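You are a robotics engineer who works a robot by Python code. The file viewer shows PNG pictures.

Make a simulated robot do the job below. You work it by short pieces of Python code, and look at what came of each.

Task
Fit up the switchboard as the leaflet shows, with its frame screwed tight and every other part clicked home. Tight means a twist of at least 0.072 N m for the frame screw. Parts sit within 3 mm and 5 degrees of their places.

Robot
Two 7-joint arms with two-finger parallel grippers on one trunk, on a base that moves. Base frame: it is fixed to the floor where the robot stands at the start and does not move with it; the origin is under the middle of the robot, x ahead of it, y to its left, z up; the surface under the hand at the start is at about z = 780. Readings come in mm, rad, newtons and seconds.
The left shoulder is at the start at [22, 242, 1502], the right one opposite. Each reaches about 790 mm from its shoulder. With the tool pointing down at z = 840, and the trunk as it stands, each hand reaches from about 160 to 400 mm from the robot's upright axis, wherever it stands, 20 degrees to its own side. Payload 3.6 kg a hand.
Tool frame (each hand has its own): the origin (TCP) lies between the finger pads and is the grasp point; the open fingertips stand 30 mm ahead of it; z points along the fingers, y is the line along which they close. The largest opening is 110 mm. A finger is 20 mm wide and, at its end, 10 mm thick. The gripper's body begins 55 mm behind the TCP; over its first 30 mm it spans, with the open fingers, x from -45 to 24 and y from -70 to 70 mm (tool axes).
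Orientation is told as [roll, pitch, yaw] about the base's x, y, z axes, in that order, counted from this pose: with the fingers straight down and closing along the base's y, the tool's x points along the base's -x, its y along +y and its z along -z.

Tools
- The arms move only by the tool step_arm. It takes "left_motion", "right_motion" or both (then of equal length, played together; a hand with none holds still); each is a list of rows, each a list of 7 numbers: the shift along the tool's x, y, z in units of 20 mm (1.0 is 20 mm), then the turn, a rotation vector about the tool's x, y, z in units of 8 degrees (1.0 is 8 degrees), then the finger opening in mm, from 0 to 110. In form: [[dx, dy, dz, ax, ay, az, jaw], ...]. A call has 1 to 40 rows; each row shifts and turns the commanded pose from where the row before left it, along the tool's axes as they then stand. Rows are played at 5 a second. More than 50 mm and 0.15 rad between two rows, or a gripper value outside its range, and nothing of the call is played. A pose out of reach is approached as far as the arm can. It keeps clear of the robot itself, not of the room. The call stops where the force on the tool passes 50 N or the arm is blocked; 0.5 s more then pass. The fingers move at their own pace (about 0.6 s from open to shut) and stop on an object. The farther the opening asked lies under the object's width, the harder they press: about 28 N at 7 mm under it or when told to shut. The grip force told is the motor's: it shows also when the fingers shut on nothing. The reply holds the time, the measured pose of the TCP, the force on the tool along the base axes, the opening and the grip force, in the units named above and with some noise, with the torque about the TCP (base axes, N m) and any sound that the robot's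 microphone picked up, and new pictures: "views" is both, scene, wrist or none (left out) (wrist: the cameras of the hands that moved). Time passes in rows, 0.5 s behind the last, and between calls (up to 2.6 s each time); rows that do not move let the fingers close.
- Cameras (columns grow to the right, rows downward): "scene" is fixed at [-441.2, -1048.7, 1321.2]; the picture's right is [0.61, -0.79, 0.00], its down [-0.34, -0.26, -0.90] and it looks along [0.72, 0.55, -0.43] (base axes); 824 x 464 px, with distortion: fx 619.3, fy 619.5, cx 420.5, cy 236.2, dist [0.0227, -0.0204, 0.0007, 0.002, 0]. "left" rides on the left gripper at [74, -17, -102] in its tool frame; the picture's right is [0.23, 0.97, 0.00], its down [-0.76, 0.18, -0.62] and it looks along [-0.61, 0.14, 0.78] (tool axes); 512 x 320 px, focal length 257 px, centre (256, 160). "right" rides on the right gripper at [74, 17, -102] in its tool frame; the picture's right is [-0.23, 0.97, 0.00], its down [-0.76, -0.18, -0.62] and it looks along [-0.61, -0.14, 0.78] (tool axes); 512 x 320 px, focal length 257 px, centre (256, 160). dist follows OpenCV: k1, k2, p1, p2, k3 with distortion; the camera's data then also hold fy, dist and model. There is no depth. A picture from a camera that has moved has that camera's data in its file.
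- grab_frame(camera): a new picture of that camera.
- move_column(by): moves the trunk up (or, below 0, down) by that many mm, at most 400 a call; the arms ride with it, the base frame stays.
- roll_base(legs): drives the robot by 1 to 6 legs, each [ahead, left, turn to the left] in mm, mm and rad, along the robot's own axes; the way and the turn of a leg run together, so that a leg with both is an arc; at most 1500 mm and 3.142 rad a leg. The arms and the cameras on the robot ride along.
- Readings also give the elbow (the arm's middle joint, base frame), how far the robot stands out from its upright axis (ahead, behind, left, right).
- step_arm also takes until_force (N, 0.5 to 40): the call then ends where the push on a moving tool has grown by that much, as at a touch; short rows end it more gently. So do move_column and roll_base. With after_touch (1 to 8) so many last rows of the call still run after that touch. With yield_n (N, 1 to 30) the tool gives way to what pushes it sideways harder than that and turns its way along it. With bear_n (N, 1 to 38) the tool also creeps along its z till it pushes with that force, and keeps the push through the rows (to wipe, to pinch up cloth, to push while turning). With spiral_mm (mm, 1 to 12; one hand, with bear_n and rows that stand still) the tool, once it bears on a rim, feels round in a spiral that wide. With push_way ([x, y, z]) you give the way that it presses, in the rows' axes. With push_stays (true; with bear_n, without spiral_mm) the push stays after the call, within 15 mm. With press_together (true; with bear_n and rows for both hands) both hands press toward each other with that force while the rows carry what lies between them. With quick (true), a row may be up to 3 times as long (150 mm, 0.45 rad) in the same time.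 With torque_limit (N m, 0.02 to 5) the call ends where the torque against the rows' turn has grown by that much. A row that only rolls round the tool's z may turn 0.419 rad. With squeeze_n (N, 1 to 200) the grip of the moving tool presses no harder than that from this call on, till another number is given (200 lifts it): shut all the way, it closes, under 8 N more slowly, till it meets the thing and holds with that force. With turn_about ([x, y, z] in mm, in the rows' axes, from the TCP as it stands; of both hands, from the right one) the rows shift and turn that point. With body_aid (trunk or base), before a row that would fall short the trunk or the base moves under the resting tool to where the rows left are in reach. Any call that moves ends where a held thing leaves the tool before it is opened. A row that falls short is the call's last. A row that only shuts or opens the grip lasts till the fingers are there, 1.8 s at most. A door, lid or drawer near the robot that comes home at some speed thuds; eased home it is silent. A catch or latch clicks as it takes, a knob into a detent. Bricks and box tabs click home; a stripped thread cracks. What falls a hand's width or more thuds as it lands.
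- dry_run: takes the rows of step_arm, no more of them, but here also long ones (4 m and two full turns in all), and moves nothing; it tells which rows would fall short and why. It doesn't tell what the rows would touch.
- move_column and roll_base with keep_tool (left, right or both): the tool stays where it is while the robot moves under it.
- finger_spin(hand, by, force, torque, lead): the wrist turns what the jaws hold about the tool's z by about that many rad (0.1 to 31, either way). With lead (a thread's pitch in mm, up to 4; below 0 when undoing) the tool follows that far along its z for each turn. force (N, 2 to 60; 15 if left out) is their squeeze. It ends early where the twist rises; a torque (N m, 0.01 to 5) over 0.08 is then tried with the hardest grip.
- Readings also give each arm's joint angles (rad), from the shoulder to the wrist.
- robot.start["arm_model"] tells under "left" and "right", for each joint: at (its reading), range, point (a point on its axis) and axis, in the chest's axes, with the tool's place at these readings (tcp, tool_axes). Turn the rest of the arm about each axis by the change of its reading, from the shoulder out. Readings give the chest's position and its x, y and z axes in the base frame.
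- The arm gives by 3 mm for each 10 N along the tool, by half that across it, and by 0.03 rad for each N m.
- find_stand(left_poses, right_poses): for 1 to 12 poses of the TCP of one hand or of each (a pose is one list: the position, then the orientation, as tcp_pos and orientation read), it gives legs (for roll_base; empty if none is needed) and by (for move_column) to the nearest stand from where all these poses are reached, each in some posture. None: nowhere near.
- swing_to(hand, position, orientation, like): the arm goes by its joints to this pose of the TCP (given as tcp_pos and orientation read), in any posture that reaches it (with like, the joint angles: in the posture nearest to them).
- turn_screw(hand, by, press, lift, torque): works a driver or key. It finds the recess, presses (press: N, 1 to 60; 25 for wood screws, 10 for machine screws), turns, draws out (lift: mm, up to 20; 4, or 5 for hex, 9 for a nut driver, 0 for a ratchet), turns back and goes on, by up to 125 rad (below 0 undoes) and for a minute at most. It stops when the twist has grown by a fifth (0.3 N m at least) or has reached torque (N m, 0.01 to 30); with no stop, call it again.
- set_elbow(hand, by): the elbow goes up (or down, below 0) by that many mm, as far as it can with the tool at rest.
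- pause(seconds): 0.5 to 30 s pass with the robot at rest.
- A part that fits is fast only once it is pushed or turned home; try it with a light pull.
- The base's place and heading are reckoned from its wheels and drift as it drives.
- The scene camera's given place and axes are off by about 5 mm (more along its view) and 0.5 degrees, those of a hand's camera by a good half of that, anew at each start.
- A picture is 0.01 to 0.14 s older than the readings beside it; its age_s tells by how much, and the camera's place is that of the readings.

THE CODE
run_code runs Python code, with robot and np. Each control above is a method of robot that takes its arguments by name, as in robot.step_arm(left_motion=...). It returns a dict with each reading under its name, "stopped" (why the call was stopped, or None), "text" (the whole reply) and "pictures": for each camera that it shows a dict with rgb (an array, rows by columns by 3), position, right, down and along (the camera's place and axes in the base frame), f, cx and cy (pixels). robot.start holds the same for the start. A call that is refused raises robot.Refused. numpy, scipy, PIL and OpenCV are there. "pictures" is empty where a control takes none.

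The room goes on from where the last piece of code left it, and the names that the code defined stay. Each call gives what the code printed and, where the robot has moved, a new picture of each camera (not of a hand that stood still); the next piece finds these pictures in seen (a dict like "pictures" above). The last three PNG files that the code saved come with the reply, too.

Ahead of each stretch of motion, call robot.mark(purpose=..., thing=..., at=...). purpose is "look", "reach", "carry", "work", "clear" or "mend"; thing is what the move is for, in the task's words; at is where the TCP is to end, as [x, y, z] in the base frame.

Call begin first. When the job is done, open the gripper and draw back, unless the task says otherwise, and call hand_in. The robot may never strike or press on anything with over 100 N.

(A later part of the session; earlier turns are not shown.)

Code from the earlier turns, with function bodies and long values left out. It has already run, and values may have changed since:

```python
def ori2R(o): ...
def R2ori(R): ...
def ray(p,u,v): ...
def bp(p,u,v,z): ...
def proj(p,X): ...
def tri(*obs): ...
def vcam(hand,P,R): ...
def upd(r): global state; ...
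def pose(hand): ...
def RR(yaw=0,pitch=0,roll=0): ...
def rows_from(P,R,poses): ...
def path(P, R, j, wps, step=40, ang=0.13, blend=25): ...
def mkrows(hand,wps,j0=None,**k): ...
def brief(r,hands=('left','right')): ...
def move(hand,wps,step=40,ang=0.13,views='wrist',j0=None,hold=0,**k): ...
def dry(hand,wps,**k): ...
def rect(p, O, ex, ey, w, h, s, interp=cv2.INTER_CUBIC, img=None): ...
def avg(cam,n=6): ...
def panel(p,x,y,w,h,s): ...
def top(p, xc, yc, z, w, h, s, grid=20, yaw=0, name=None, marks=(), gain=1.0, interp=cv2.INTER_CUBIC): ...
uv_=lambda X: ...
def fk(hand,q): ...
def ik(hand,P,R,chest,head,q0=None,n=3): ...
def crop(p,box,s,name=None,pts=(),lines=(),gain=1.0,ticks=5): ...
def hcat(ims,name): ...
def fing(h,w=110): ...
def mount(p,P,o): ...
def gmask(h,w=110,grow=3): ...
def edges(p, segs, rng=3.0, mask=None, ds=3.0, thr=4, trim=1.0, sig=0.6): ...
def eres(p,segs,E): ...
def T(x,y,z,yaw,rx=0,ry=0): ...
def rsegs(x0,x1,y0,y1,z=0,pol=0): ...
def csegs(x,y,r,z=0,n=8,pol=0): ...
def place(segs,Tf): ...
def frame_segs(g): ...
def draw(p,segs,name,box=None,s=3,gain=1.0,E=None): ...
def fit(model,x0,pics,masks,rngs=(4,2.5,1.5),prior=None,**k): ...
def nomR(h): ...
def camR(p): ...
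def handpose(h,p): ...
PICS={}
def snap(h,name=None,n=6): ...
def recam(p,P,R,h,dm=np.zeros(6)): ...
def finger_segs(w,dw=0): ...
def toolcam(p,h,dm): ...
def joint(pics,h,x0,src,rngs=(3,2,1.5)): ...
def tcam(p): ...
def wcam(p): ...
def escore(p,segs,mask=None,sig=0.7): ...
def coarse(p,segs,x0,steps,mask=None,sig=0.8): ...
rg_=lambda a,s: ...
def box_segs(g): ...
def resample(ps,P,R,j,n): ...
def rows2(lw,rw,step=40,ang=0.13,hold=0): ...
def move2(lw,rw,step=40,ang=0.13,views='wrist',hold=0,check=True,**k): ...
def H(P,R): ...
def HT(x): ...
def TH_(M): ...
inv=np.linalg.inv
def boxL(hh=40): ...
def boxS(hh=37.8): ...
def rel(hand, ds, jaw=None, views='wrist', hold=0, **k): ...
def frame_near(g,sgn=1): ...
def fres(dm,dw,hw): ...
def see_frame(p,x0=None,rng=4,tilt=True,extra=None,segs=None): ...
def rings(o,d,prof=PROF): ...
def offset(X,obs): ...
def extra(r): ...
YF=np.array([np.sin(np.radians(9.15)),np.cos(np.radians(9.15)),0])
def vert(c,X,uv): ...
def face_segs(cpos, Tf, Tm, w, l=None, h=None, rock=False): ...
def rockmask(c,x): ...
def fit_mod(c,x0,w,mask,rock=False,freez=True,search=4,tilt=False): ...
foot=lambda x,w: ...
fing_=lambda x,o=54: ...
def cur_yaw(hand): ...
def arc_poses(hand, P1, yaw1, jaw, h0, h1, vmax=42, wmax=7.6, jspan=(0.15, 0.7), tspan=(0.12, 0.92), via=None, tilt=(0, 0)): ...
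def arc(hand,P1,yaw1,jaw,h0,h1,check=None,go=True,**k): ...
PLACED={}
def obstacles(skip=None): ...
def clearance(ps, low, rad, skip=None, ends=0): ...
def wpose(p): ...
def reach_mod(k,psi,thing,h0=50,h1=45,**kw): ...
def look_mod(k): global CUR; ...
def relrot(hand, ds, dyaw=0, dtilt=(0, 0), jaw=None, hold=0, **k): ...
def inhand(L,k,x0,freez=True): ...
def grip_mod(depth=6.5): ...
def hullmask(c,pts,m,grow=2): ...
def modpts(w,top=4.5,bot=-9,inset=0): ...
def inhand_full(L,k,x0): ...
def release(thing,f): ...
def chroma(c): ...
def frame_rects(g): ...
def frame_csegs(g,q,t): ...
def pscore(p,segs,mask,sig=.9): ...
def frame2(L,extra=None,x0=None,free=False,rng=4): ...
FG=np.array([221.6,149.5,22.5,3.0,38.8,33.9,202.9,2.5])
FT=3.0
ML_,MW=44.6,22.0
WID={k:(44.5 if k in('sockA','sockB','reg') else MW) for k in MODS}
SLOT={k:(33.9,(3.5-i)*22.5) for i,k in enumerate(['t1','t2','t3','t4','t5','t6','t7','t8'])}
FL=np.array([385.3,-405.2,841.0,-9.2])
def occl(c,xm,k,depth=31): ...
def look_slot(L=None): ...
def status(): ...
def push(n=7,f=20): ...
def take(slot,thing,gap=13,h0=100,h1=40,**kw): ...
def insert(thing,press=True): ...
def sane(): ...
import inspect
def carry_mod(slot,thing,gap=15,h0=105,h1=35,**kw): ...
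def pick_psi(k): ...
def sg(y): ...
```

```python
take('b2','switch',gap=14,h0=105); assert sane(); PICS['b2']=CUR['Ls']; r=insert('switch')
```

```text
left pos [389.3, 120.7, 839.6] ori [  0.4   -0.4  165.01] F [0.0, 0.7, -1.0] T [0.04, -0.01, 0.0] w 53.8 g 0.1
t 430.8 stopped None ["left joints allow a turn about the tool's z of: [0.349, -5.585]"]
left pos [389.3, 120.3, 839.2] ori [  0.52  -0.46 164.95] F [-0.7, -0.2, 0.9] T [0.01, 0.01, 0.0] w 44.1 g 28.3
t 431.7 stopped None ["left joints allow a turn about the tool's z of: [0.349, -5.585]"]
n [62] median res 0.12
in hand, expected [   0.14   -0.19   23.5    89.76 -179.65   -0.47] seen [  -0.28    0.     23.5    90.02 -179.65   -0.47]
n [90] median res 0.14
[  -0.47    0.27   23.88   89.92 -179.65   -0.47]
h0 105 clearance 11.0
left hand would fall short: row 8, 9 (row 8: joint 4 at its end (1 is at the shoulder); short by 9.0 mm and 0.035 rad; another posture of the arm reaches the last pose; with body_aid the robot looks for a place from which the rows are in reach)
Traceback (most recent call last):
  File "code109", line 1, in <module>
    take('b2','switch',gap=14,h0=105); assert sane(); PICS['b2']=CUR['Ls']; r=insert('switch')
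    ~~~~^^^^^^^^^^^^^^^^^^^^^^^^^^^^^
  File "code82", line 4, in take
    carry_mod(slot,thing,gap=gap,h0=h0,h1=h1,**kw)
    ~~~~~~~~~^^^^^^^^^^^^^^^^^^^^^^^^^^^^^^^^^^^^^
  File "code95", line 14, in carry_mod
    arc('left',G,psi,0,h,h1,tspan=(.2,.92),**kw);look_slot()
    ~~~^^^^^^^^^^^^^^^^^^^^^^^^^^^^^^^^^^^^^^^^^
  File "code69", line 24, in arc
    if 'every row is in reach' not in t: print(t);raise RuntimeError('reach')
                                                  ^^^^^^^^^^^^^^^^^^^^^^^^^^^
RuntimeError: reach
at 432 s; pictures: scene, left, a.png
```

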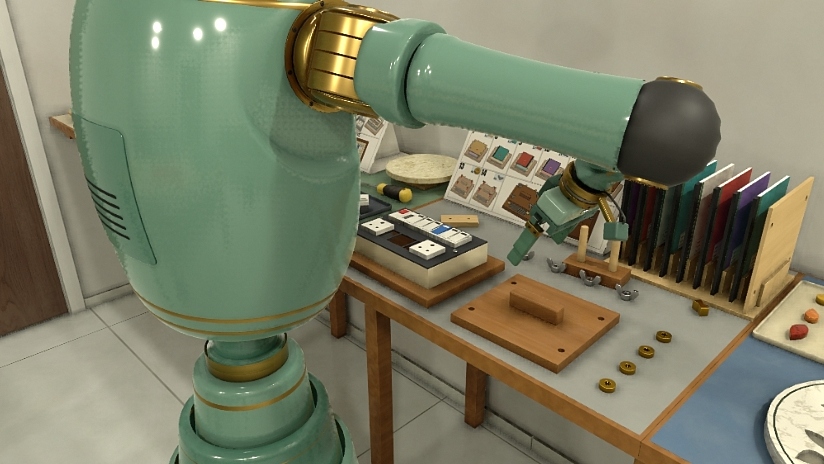

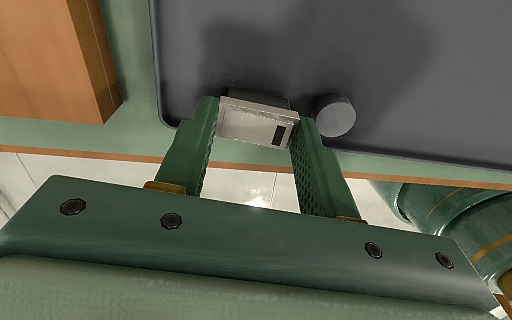

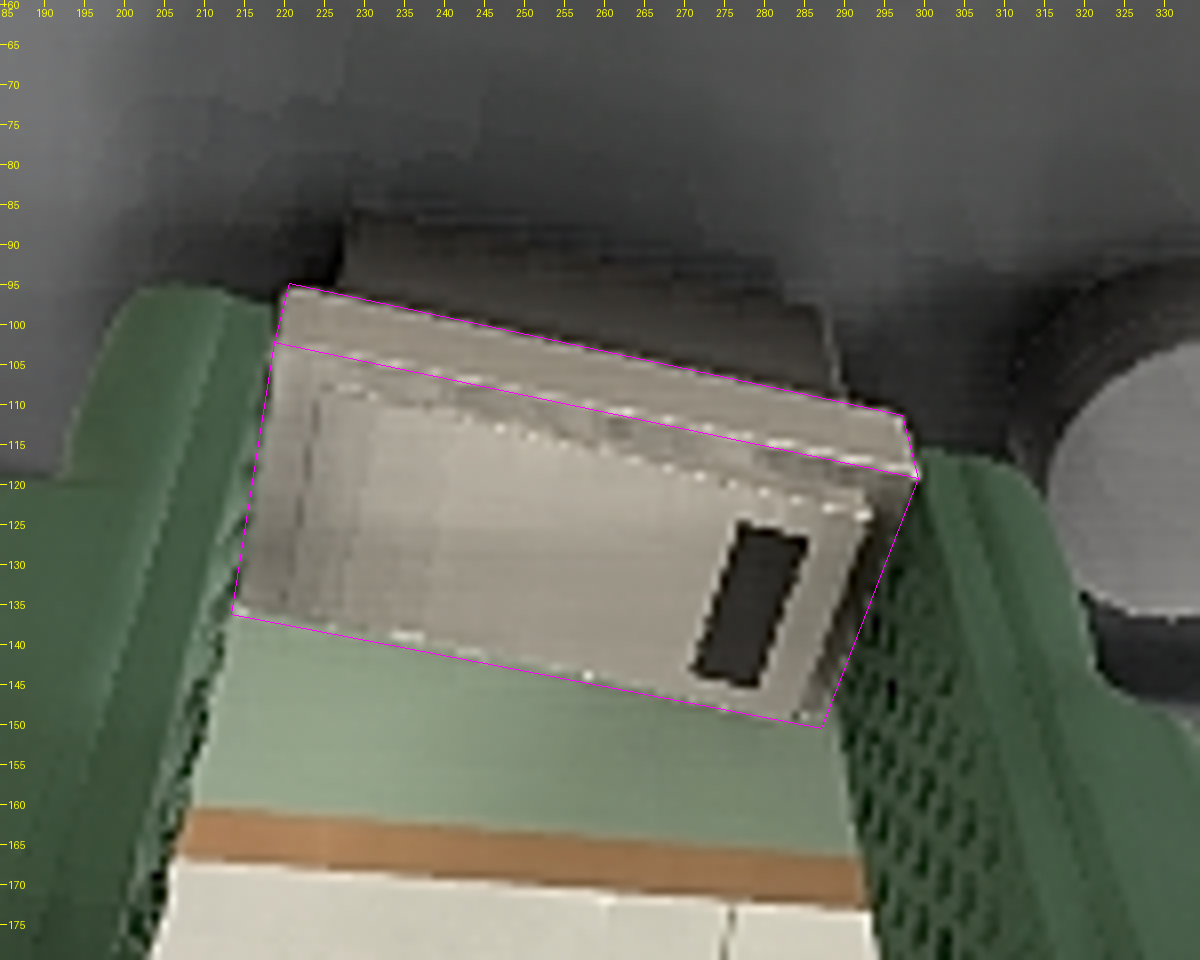

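```python
PICS['gS5']=CUR['Lg']
carry_mod('b2','switch',gap=14,h0=105,h1=40,via=[(460,-120,945)]); assert sane(); PICS['b2']=CUR['Ls']; r=insert('switch')
```

```text
h0 105 clearance 11.7
left pos [356.6, -366.1, 908.1] ori [  0.11   0.   -99.18] F [-0.6, -0.2, 0.2] T [-0.02, -0.04, -0.01] w 44.1 g 28.0
t 436.5 stopped None ["left joints allow a turn about the tool's z of: [4.189, -2.094]"]
elbow [423.3, -88.6, 1058.8] q [1.173, 0.311, -1.473, 2.112, 1.871, -2.194, 0.944]
n [94] median res 0.12
n [124] median res 0.09
in hand [  -0.81    0.12   24.37   89.76 -179.65   -0.47] 
frame [ 385.15 -406.42  840.73   -9.06] tilt of module [0.34 0.38] 
window from body: across 0.61 along -0.88 top over frame 43.0 turn -0.11
left pos [358.5, -365.8, 872.5] ori [  0.23   0.   -99.29] F [-1.4, 0.0, -2.3] T [-0.08, -0.16, -0.02] w 44.1 g 28.2
t 438.8 stopped None ["left joints allow a turn about the tool's z of: [4.014, -2.094]", 'heard: snap']
in hand [-0.11  0.08 24.4  89.47] frame [ 386.34 -405.01  839.79   -9.02] window from face: across -0.42 along -0.52 top over frame 8.3
at 439 s; pictures: scene, left, a.png, b.png
```

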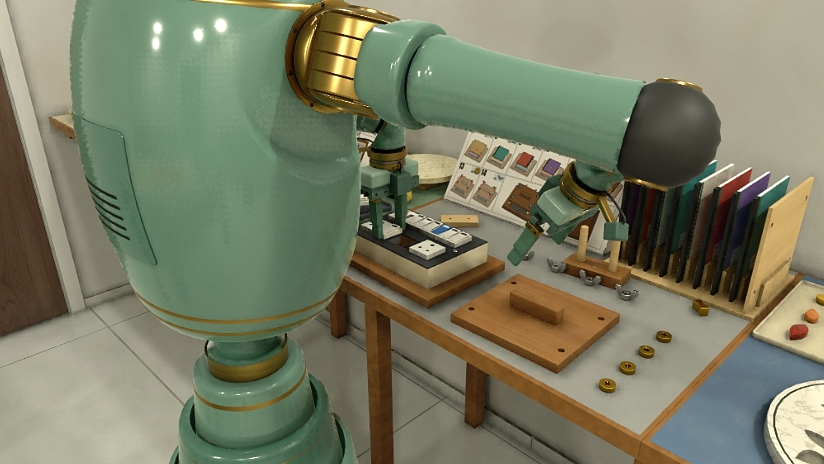

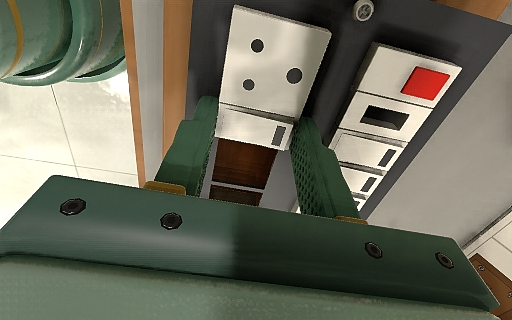

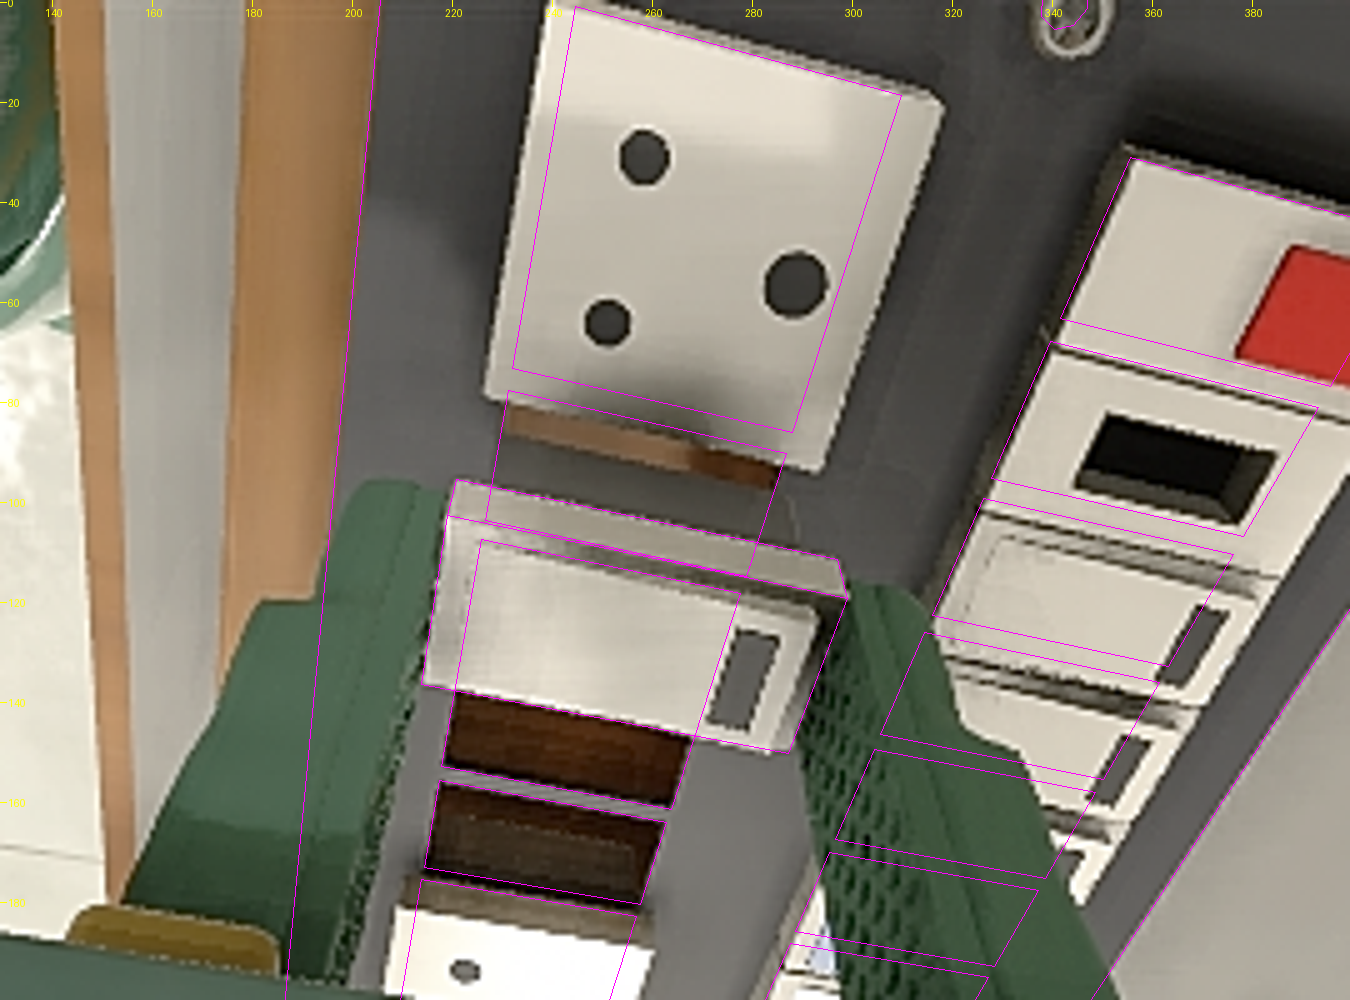

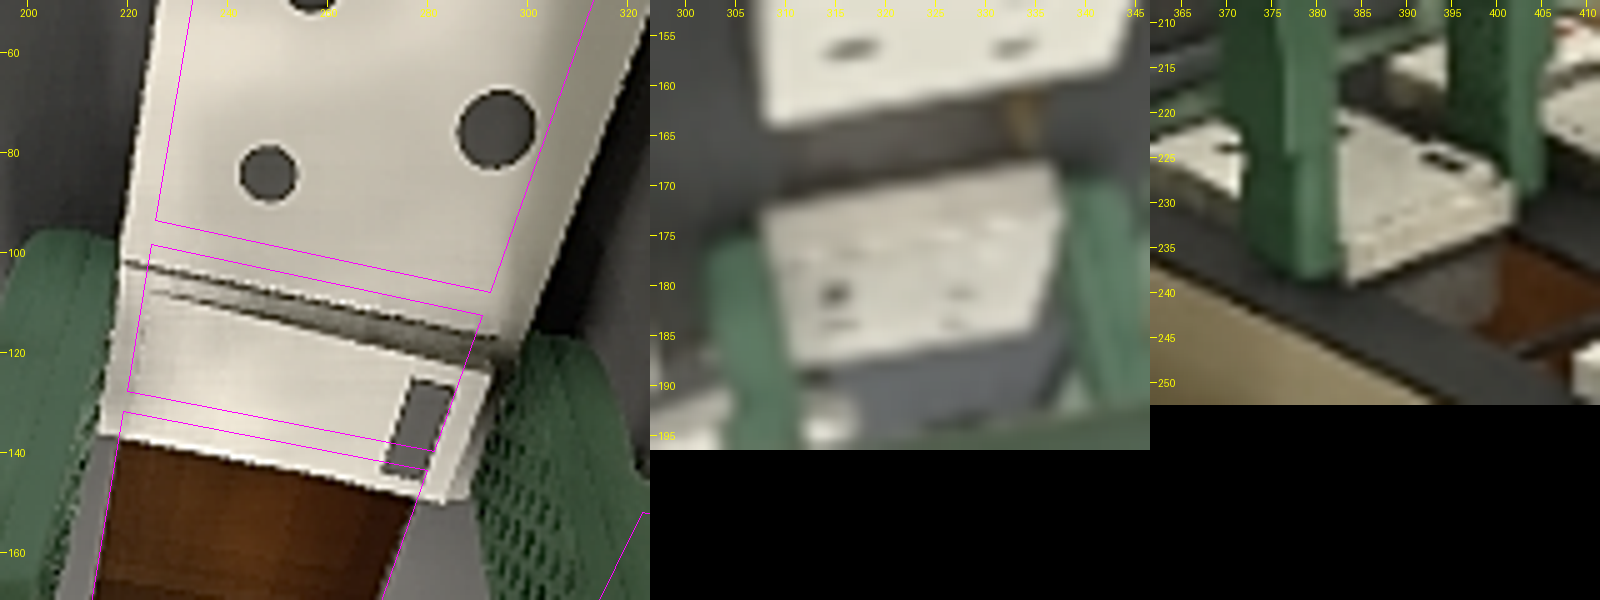

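```python
release('switch',0);PICS['b2in']=snap('left')
reach_mod('S1',pick_psi('S1'),'switch',h0=65,h1=45);PICS['hS1']=CUR['L']
```

```text
left pos [356.9, -367.1, 874.4] ori [  0.29  -0.06 -99.29] F [-0.5, -0.5, 0.6] T [-0.01, 0.0, 0.02] w 53.8 g 0.1
t 439.9 stopped None ["left joints allow a turn about the tool's z of: [4.014, -2.094]"]
S1 psi -226.4285885461739
rows 20 clearance 18.4
left pos [514.2, -160.2, 859.1] ori [  0.06  -0.17 133.73] F [-0.3, -1.0, 0.2] T [0.04, -0.05, 0.01] w 53.8 g 0.1
t 444.2 stopped None ["left joints allow a turn about the tool's z of: [0.873, -5.236]"]
elbow [319.0, 50.2, 997.4] q [0.621, 0.686, -0.658, 1.881, 1.688, -2.29, -2.217]
n [95] median res 0.14
S1 seen [ 514.8  -159.2   816.56 -137.  ] from hand [  0.6    1.   -42.54] turn -0.7065150113821801
at 444 s; pictures: scene, left, a.png
```

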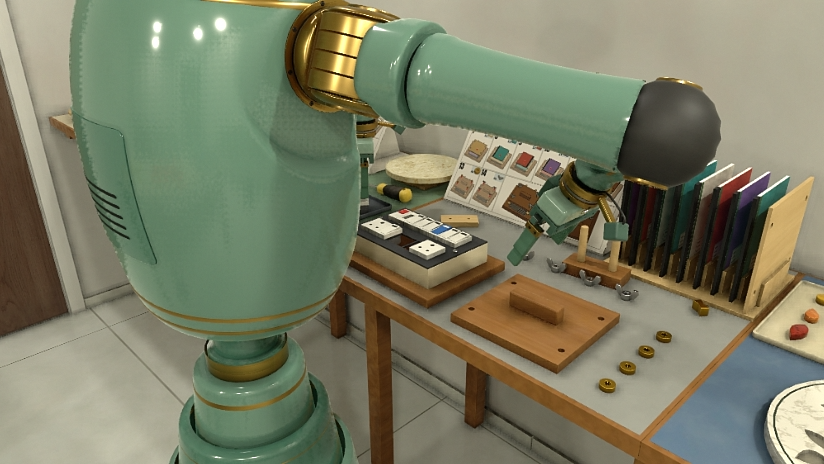

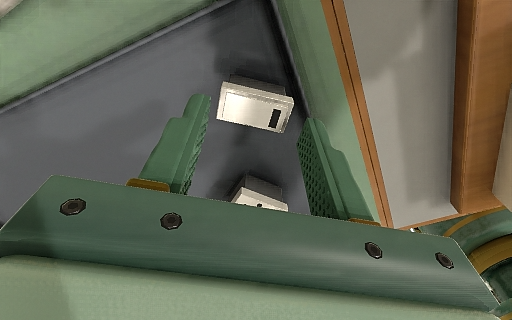

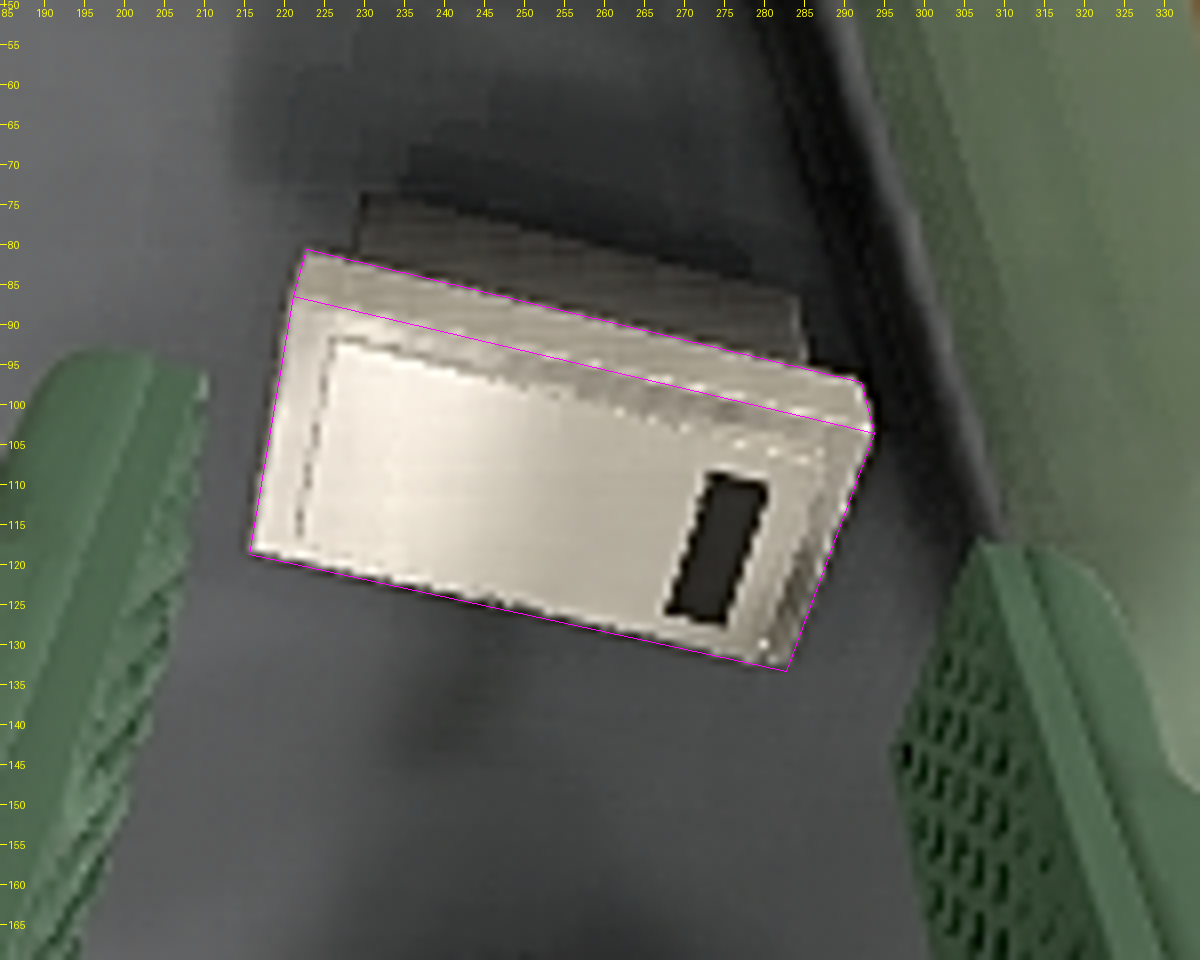

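```python
take('b4','switch',gap=14,h0=105); print(sane()); PICS['b4']=CUR['Ls']
```

```text
left pos [515.8, -158.5, 838.8] ori [  0.06  -0.23 132.87] F [-0.2, -0.4, 0.2] T [-0.01, 0.0, -0.03] w 53.8 g 0.1
t 445.4 stopped None ["left joints allow a turn about the tool's z of: [0.698, -5.236]"]
left pos [515.6, -158.8, 838.6] ori [  0.06  -0.34 132.87] F [-0.7, 1.1, 2.3] T [-0.02, 0.02, -0.01] w 44.0 g 28.1
t 446.2 stopped None ["left joints allow a turn about the tool's z of: [0.698, -5.236]"]
n [62] median res 0.09
in hand, expected [   0.13   -0.01   23.5    89.85 -179.68   -0.02] seen [  -0.23    0.     23.5    89.88 -179.68   -0.02]
n [93] median res 0.12
[  -0.88    0.26   24.84   89.83 -179.68   -0.02]
h0 105 clearance 12.7
left pos [344.8, -432.0, 909.5] ori [  0.34  -0.11 -99.41] F [0.3, 0.3, -0.6] T [0.05, 0.0, 0.03] w 44.0 g 28.3
t 450.8 stopped None ["left joints allow a turn about the tool's z of: [4.189, -2.094]"]
elbow [430.3, -156.3, 1082.0] q [1.286, 0.096, -1.571, 1.923, 1.861, -2.063, 0.942]
n [93] median res 0.11
n [203] median res 0.11
in hand [  -0.85    0.04   24.92   89.67 -179.68   -0.02] 
frame [ 384.68 -406.4   840.22   -9.22] tilt of module [ 0.37 -0.31] 
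window from body: across 1.07 along -1.39 top over frame 44.4 turn -0.32
True
at 451 s; pictures: scene, left, a.png
```

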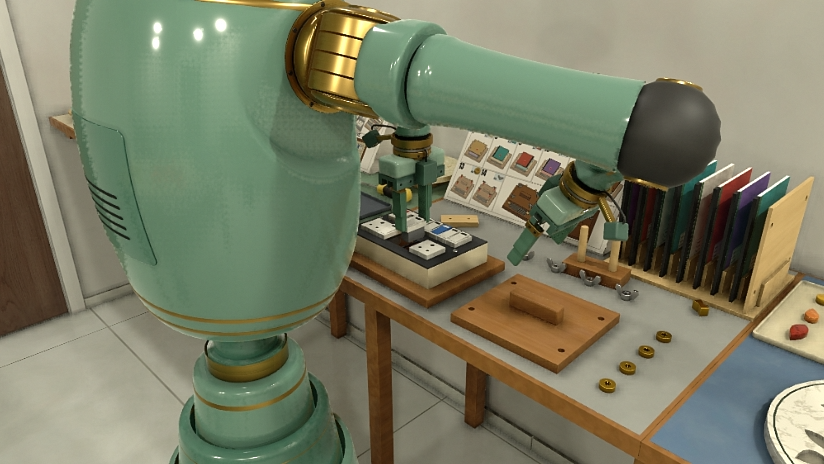

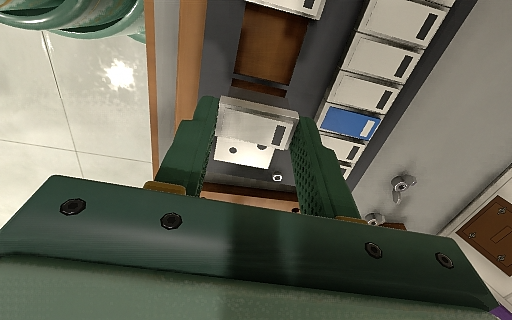

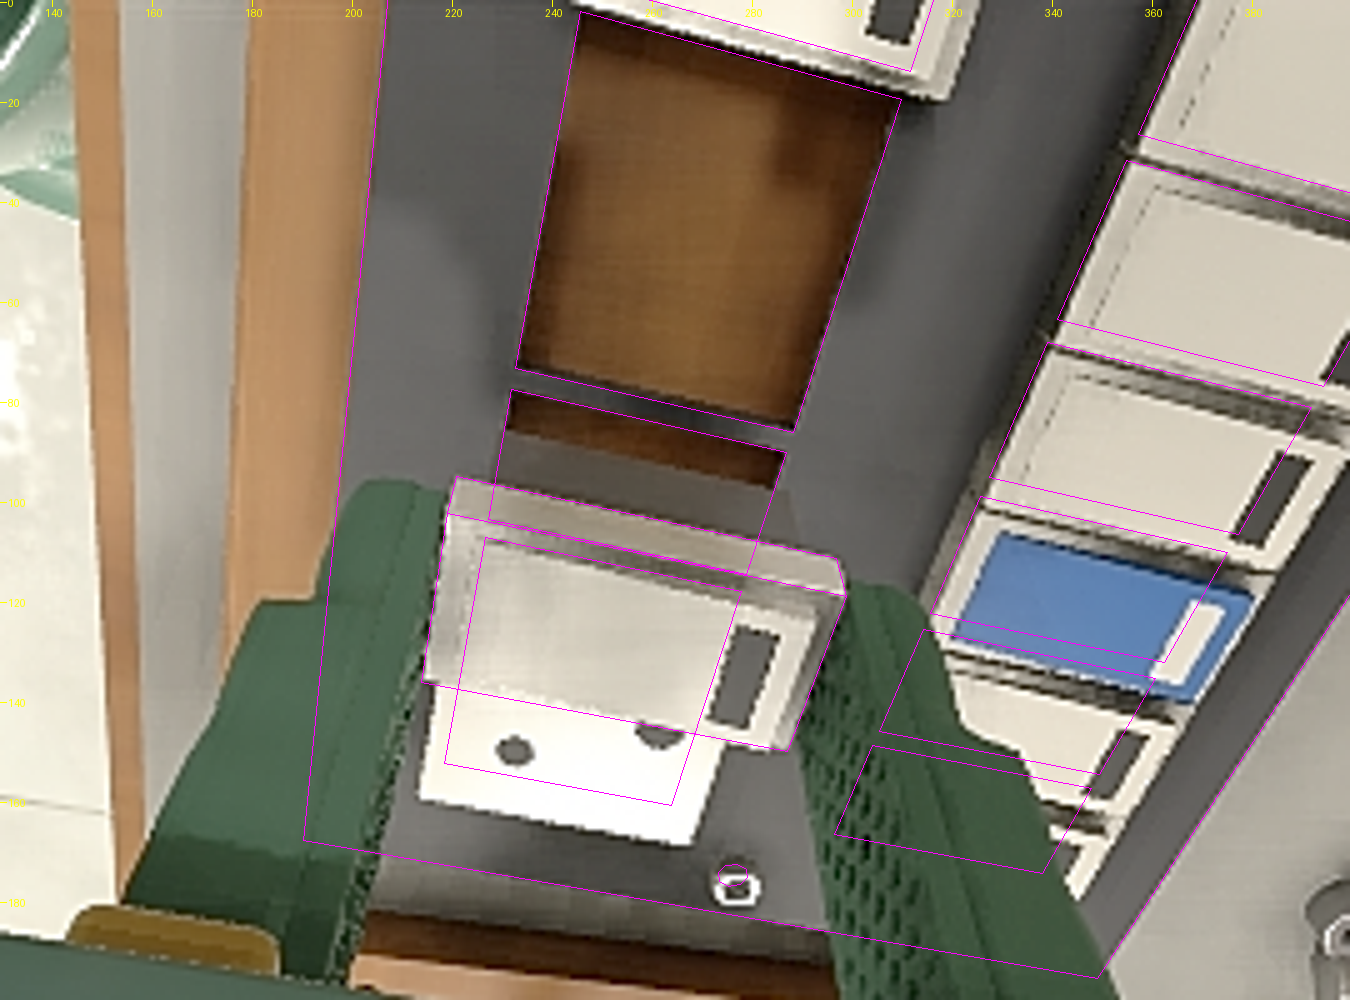

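```python
CUR['d']=CUR['d']+YF*.45
r=insert('switch')
```

```text
left pos [347.1, -433.2, 874.8] ori [  0.29   0.   -99.41] F [1.7, -0.8, 0.1] T [-0.05, 0.02, 0.02] w 44.0 g 28.6
t 453.1 stopped None ["left joints allow a turn about the tool's z of: [4.014, -2.094]"]
left pos [346.9, -434.1, 874.2] ori [  0.06  -0.17 -99.29] F [-0.5, 1.0, 1.8] T [0.01, 0.02, 0.03] w 44.0 g 28.4
t 455.1 stopped stopped in row 6 (left hand): the force on the tool changed by as much as was asked; the commanded pose now lies on the row's line, as far along as the tool got ["left joints allow a turn about the tool's z of: [4.014, -2.094]", 'heard: snap', "stopped in row 6 (left hand): the force on the tool changed by as much as was asked; the commanded pose now lies on the row's line, as far along as the tool got"]
in hand [-0.87  0.04 24.94 89.88] frame [ 389.63 -381.88  840.94   -9.16] window from face: across -0.11 along 25.51 top over frame 8.3
SNAP
at 455 s; pictures: scene, left, b.png
```

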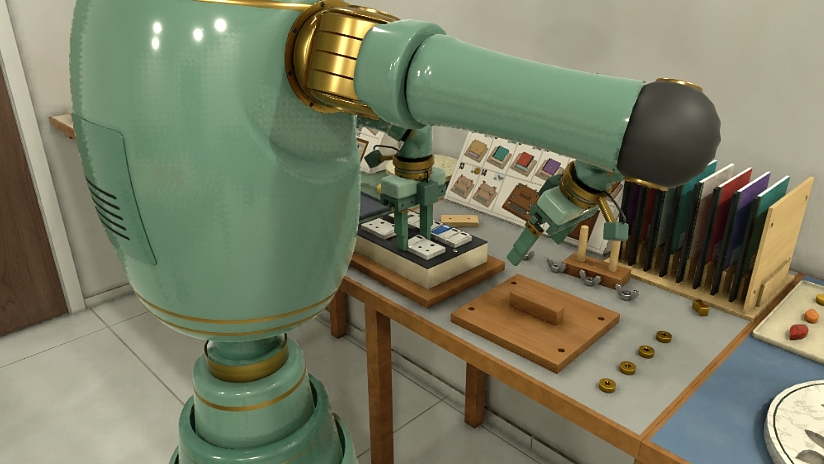

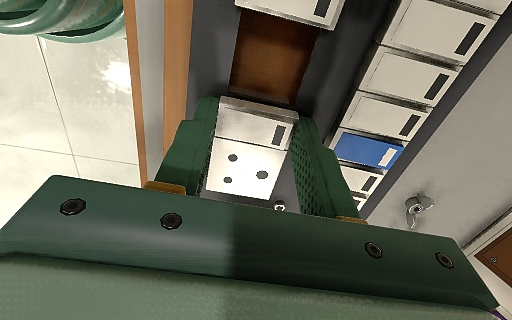

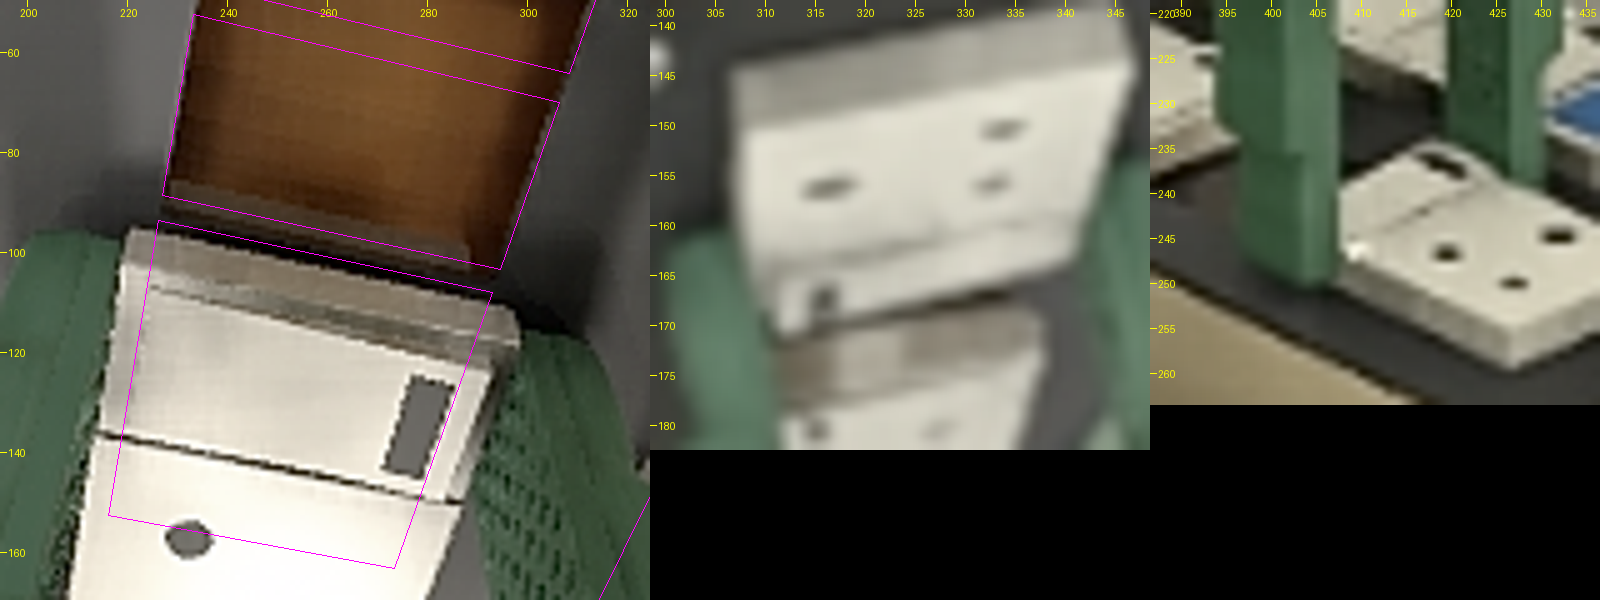

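```python
assert CUR['snap'];release('switch',CUR['f'])
reach_mod('reg',pick_psi('reg'),'regulator',h0=65,h1=45);PICS['hreg']=CUR['L']
```

```text
left pos [346.9, -433.7, 874.5] ori [  0.23   0.06 -99.64] F [-0.8, -0.6, 0.4] T [-0.03, -0.04, 0.02] w 53.8 g 0.0
t 456.1 stopped None ["left joints allow a turn about the tool's z of: [4.014, -2.094]"]
reg psi -61.567500906028926
rows 12 clearance 10.4
left pos [427.0, -99.8, 856.1] ori [ -0.06   0.   -61.54] F [0.6, -0.1, -0.1] T [0.0, -0.01, -0.02] w 53.8 g 0.0
t 458.9 stopped None ["left joints allow a turn about the tool's z of: [3.491, -2.269]"]
elbow [306.4, 153.3, 1128.7] q [1.033, 1.213, -1.424, 2.217, 1.564, -1.592, 0.616]
n [148] median res 0.19
reg seen [ 427.25 -100.28  815.16   28.7 ] from hand [  0.25  -0.48 -40.94] turn 0.15103340683404554
at 459 s; pictures: scene, left, a.png
```

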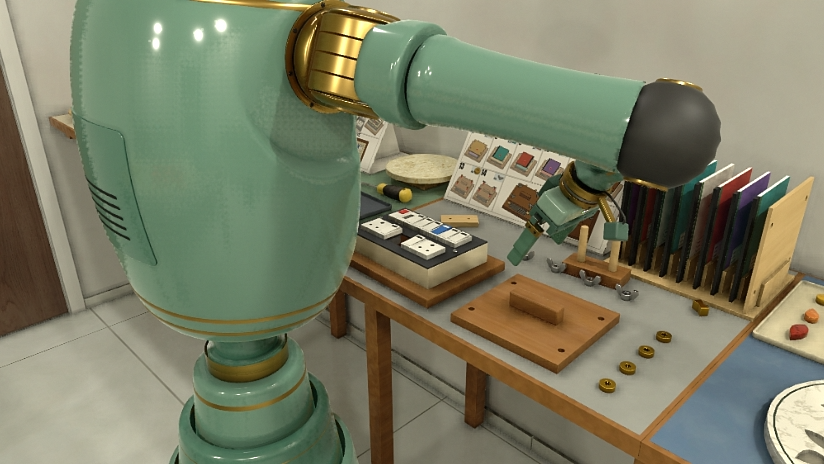

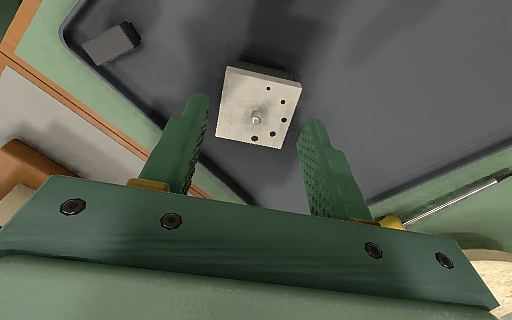

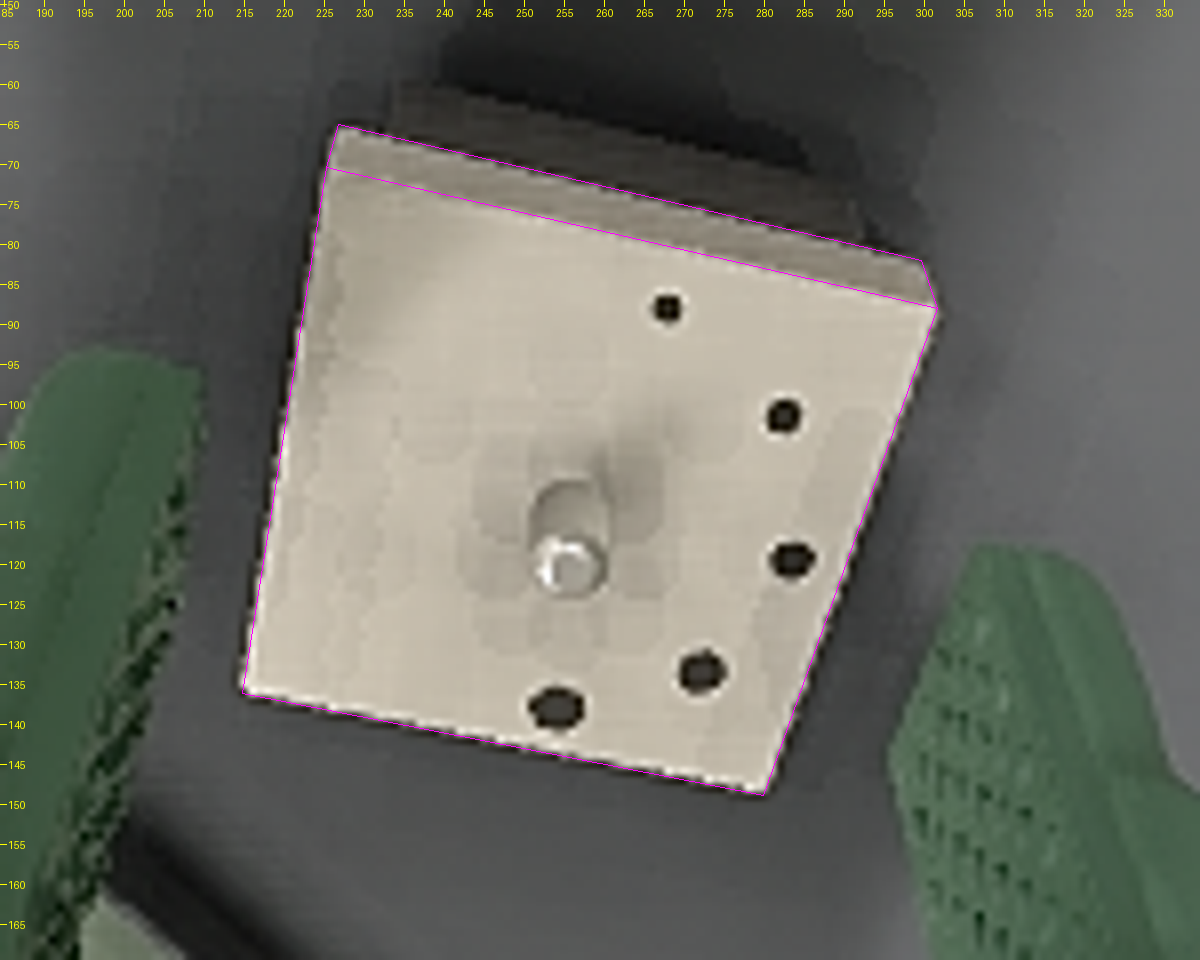

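```python
HZ=8.3
def blocks(PL):
    out=[]
    for row in 'tb':
        iv=sorted((SLOT[s][1]-WID[k]/2,SLOT[s][1]+WID[k]/2) for k,s in PL.items() if s[0]==row)
        m=[]
        for a,b in iv:
            if m and a-m[-1][1]<1: m[-1][1]=b
            else: m.append([a,b])
        out+=[(33.9 if row=='t' else -33.9,a,b) for a,b in m]
    return out
def board_segs(q,PL,hz=None):
    hz=HZ if hz is None else hz;s=[]
    for xc,a,b in blocks(PL):
        x0,x1=xc-ML_/2,xc+ML_/2
        if q[0]>x0: s.append(((x0,a,hz),(x0,b,hz)))
        if q[0]<x1: s.append(((x1,a,hz),(x1,b,hz)))
        if q[1]>a: s.append(((x0,a,hz),(x0+16,a,hz)) if (abs(a-22.75)<.3 or abs(a+89.75)<.3 and xc>0) else ((x0,a,hz),(x1,a,hz)))
        s.append(((x0,b,hz),(x1,b,hz)))
    return s
def board_fit(L,PL,held=None,x0=None,name=None):
    c=wcam(L);p=chroma(c);m=gmask(L['hand'],max(L['w'],0)+1)
    if held is not None:
        xm,k=held;m=hullmask(c,T(*xm)(np.r_[modpts(WID[k],14 if k=='reg' else 4.5),modpts(WID[k],-9,-31,1)]),m.copy(),3)
    m2=m.copy()
    for kk,ss in PL.items(): m2=hullmask(c,T(*T(*FL)([*SLOT[ss],9]),FL[3])(np.r_[modpts(WID[kk]),modpts(WID[kk],-9,-31,1)]),m2,4)
    x0=np.array(FL if x0 is None else x0,float);q=(inv(HT(x0))@np.r_[c['position'],1])[:3]
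    S=[frame_csegs(FG,q,FT),board_segs(q,PL)]
    x=coarse(c,S[1],x0,[rg_(4,1),rg_(4,1),[0],[0]],m)
    x=fit(lambda y,i:place(S[i],T(*y)),x,[p,c],[m2,m],rngs=(2.5,2,1.5),ds=2,thr=3,trim=2)
    if name: draw(c,place(S[0]+S[1],T(*x)),name,(130,0,430,220),5,gain=1.3)
    return x
PL=dict(PLACED);print(PL)
for nm,rm,k in (('b4',['S1'],'S1'),('b2',['S1','S5'],'S5'),('b5',['S1','S5','sockB'],'sockB')):
    L=PICS[nm];P,R=wpose(L);xm=TH_(H(P,R)@HT([-.8,0,24.5,89.8,180,0]))
    print(nm,board_fit(L,{a:b for a,b in PL.items() if a not in rm},(xm,k),name='a.png' if nm=='b4' else None))
```

```text
{'holder': 't2', 'red': 't1', 'S7': 't3', 'S6': 't4', 'S3': 't5', 'S2': 't7', 'S4': 't8', 'blue': 't6', 'sockA': 'b1', 'sockB': 'b5', 'S5': 'b2', 'S1': 'b4'}
n [207, 95] median res 0.22
b4 [ 384.75 -406.34  840.52   -9.29]
n [125, 156] median res 0.28
b2 [ 385.18 -406.61  841.01   -9.05]
n [184, 50] median res 0.23
b5 [ 384.07 -405.31  841.15   -9.19]
at 459 s; pictures: a.png
```

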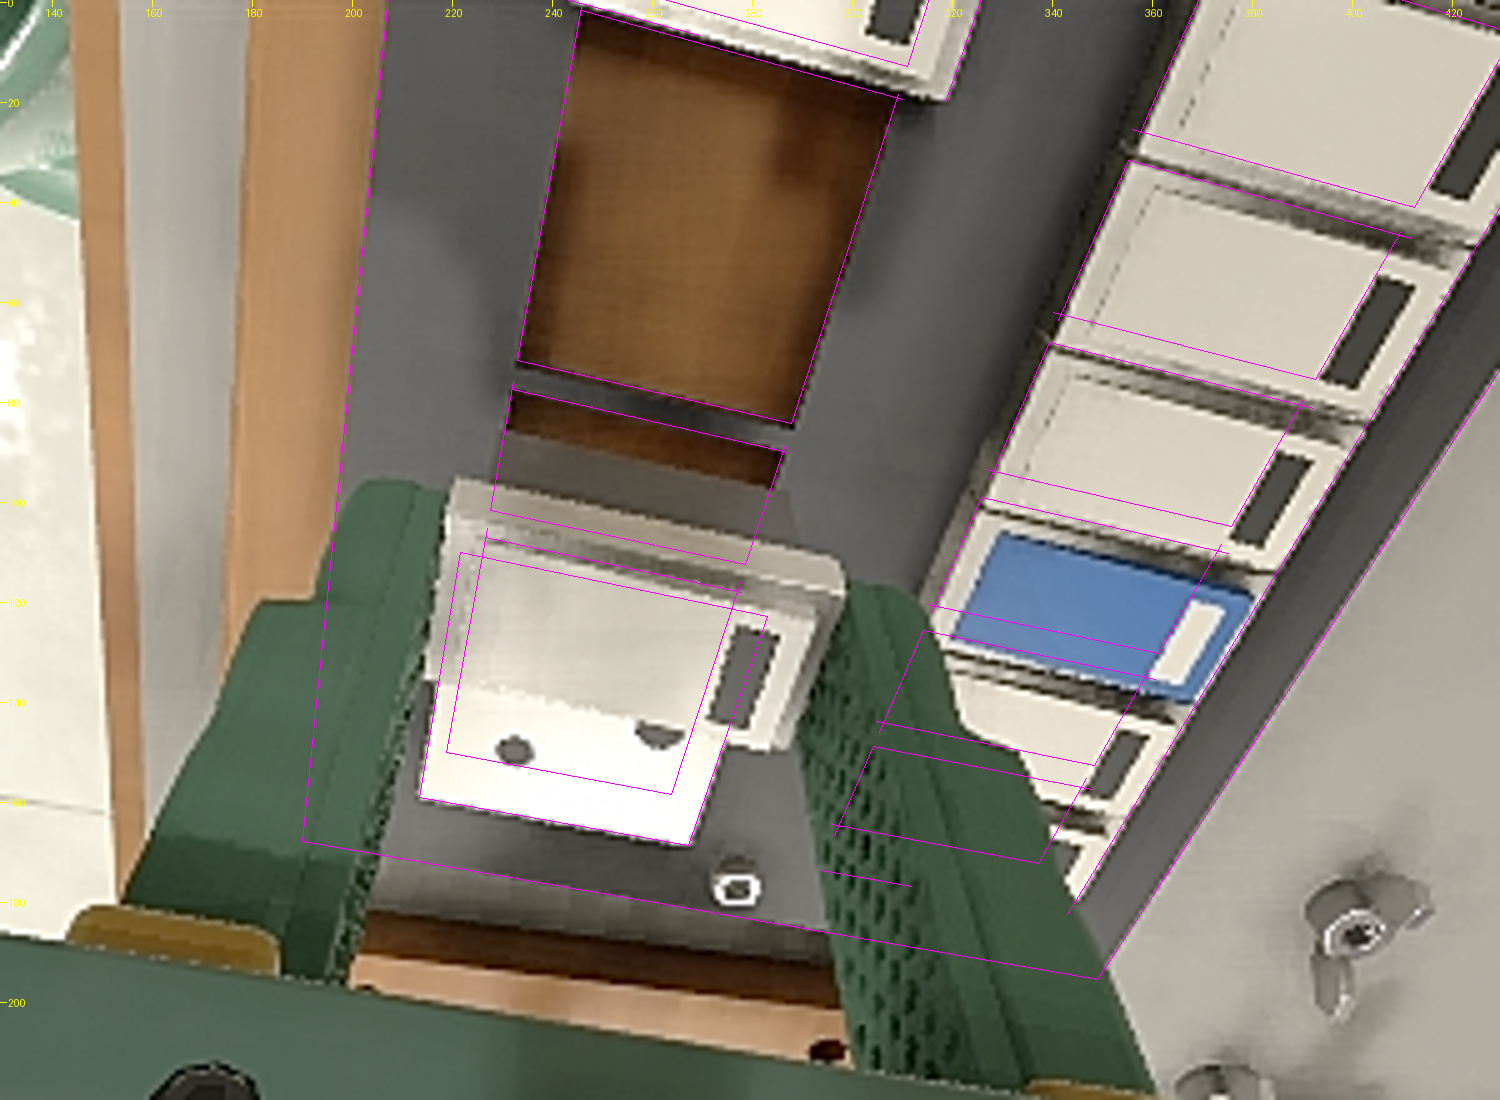

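```python
def board_segs(q,PL,hz=None):
    hz=HZ if hz is None else hz;s=[]
    for xc,a,b in blocks(PL):
        x0,x1=xc-ML_/2,xc+ML_/2
        if q[0]>x0: s.append(((x0,a,hz),(x0,b,hz)))
        if q[0]<x1: s.append(((x1,a,hz),(x1,b,hz)))
        if q[1]>a: s.append(((x0,a,hz),(x0+16,a,hz)) if (abs(a+89.75)<.3 and xc>0) else ((x0,a,hz),(x1,a,hz)))
        s.append(((x0,b,hz),(x1,b,hz)))
    return s
src=inspect.getsource(look_slot).replace("frame2(L,occl(c,xm,k))","board_fit(L,PLACED,(xm,k))").replace("place(frame_segs(FG),T(*x))","place(frame_segs(FG)+board_segs([-30,90,140],PLACED),T(*x))");exec(src)
src=inspect.getsource(status).replace("frame2(L,occl(c,xm,k))","board_fit(L,PLACED,(xm,k))");exec(src)
take('b3','regulator',gap=16,h0=105); print(sane()); PICS['b3']=CUR['Ls']
```

```text
left pos [427.8, -100.0, 838.4] ori [  0.06   0.   -61.54] F [0.0, -0.2, -0.1] T [0.01, 0.01, 0.02] w 53.8 g 0.0
t 460.1 stopped None ["left joints allow a turn about the tool's z of: [3.491, -2.269]"]
left pos [427.8, -100.1, 838.8] ori [ -0.06   0.11 -61.54] F [-1.4, 0.1, 0.2] T [0.03, 0.01, -0.02] w 43.8 g 28.0
t 461.2 stopped None ["left joints allow a turn about the tool's z of: [3.491, -2.269]"]
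n [107] median res 0.29
in hand, expected [ -0.06  -0.02  23.5   89.76 179.86  -0.04] seen [  0.58   0.    23.5   89.6  179.86  -0.04]
n [143] median res 0.2
[  0.16   0.04  24.51  89.68 179.86  -0.04]
h0 105 clearance 13.9
left pos [350.5, -400.9, 912.9] ori [  0.23   0.06 -99.18] F [-0.3, -0.2, -1.7] T [0.01, 0.01, -0.02] w 43.8 g 27.8
t 464.0 stopped None ["left joints allow a turn about the tool's z of: [4.189, -2.094]"]
elbow [440.0, -122.3, 1084.5] q [1.292, 0.197, -1.569, 2.018, 1.866, -2.058, 0.935]
n [144] median res 0.21
n [98, 146] median res 0.25
in hand [ -0.02   0.05  24.66  89.58 179.86  -0.04] 
frame [ 384.05 -406.16  841.47   -9.26] tilt of module [-0.07 -0.17] 
window from body: across -0.14 along 0.22 top over frame 46.8 turn -0.5
True
at 464 s; pictures: scene, left, a.png
```

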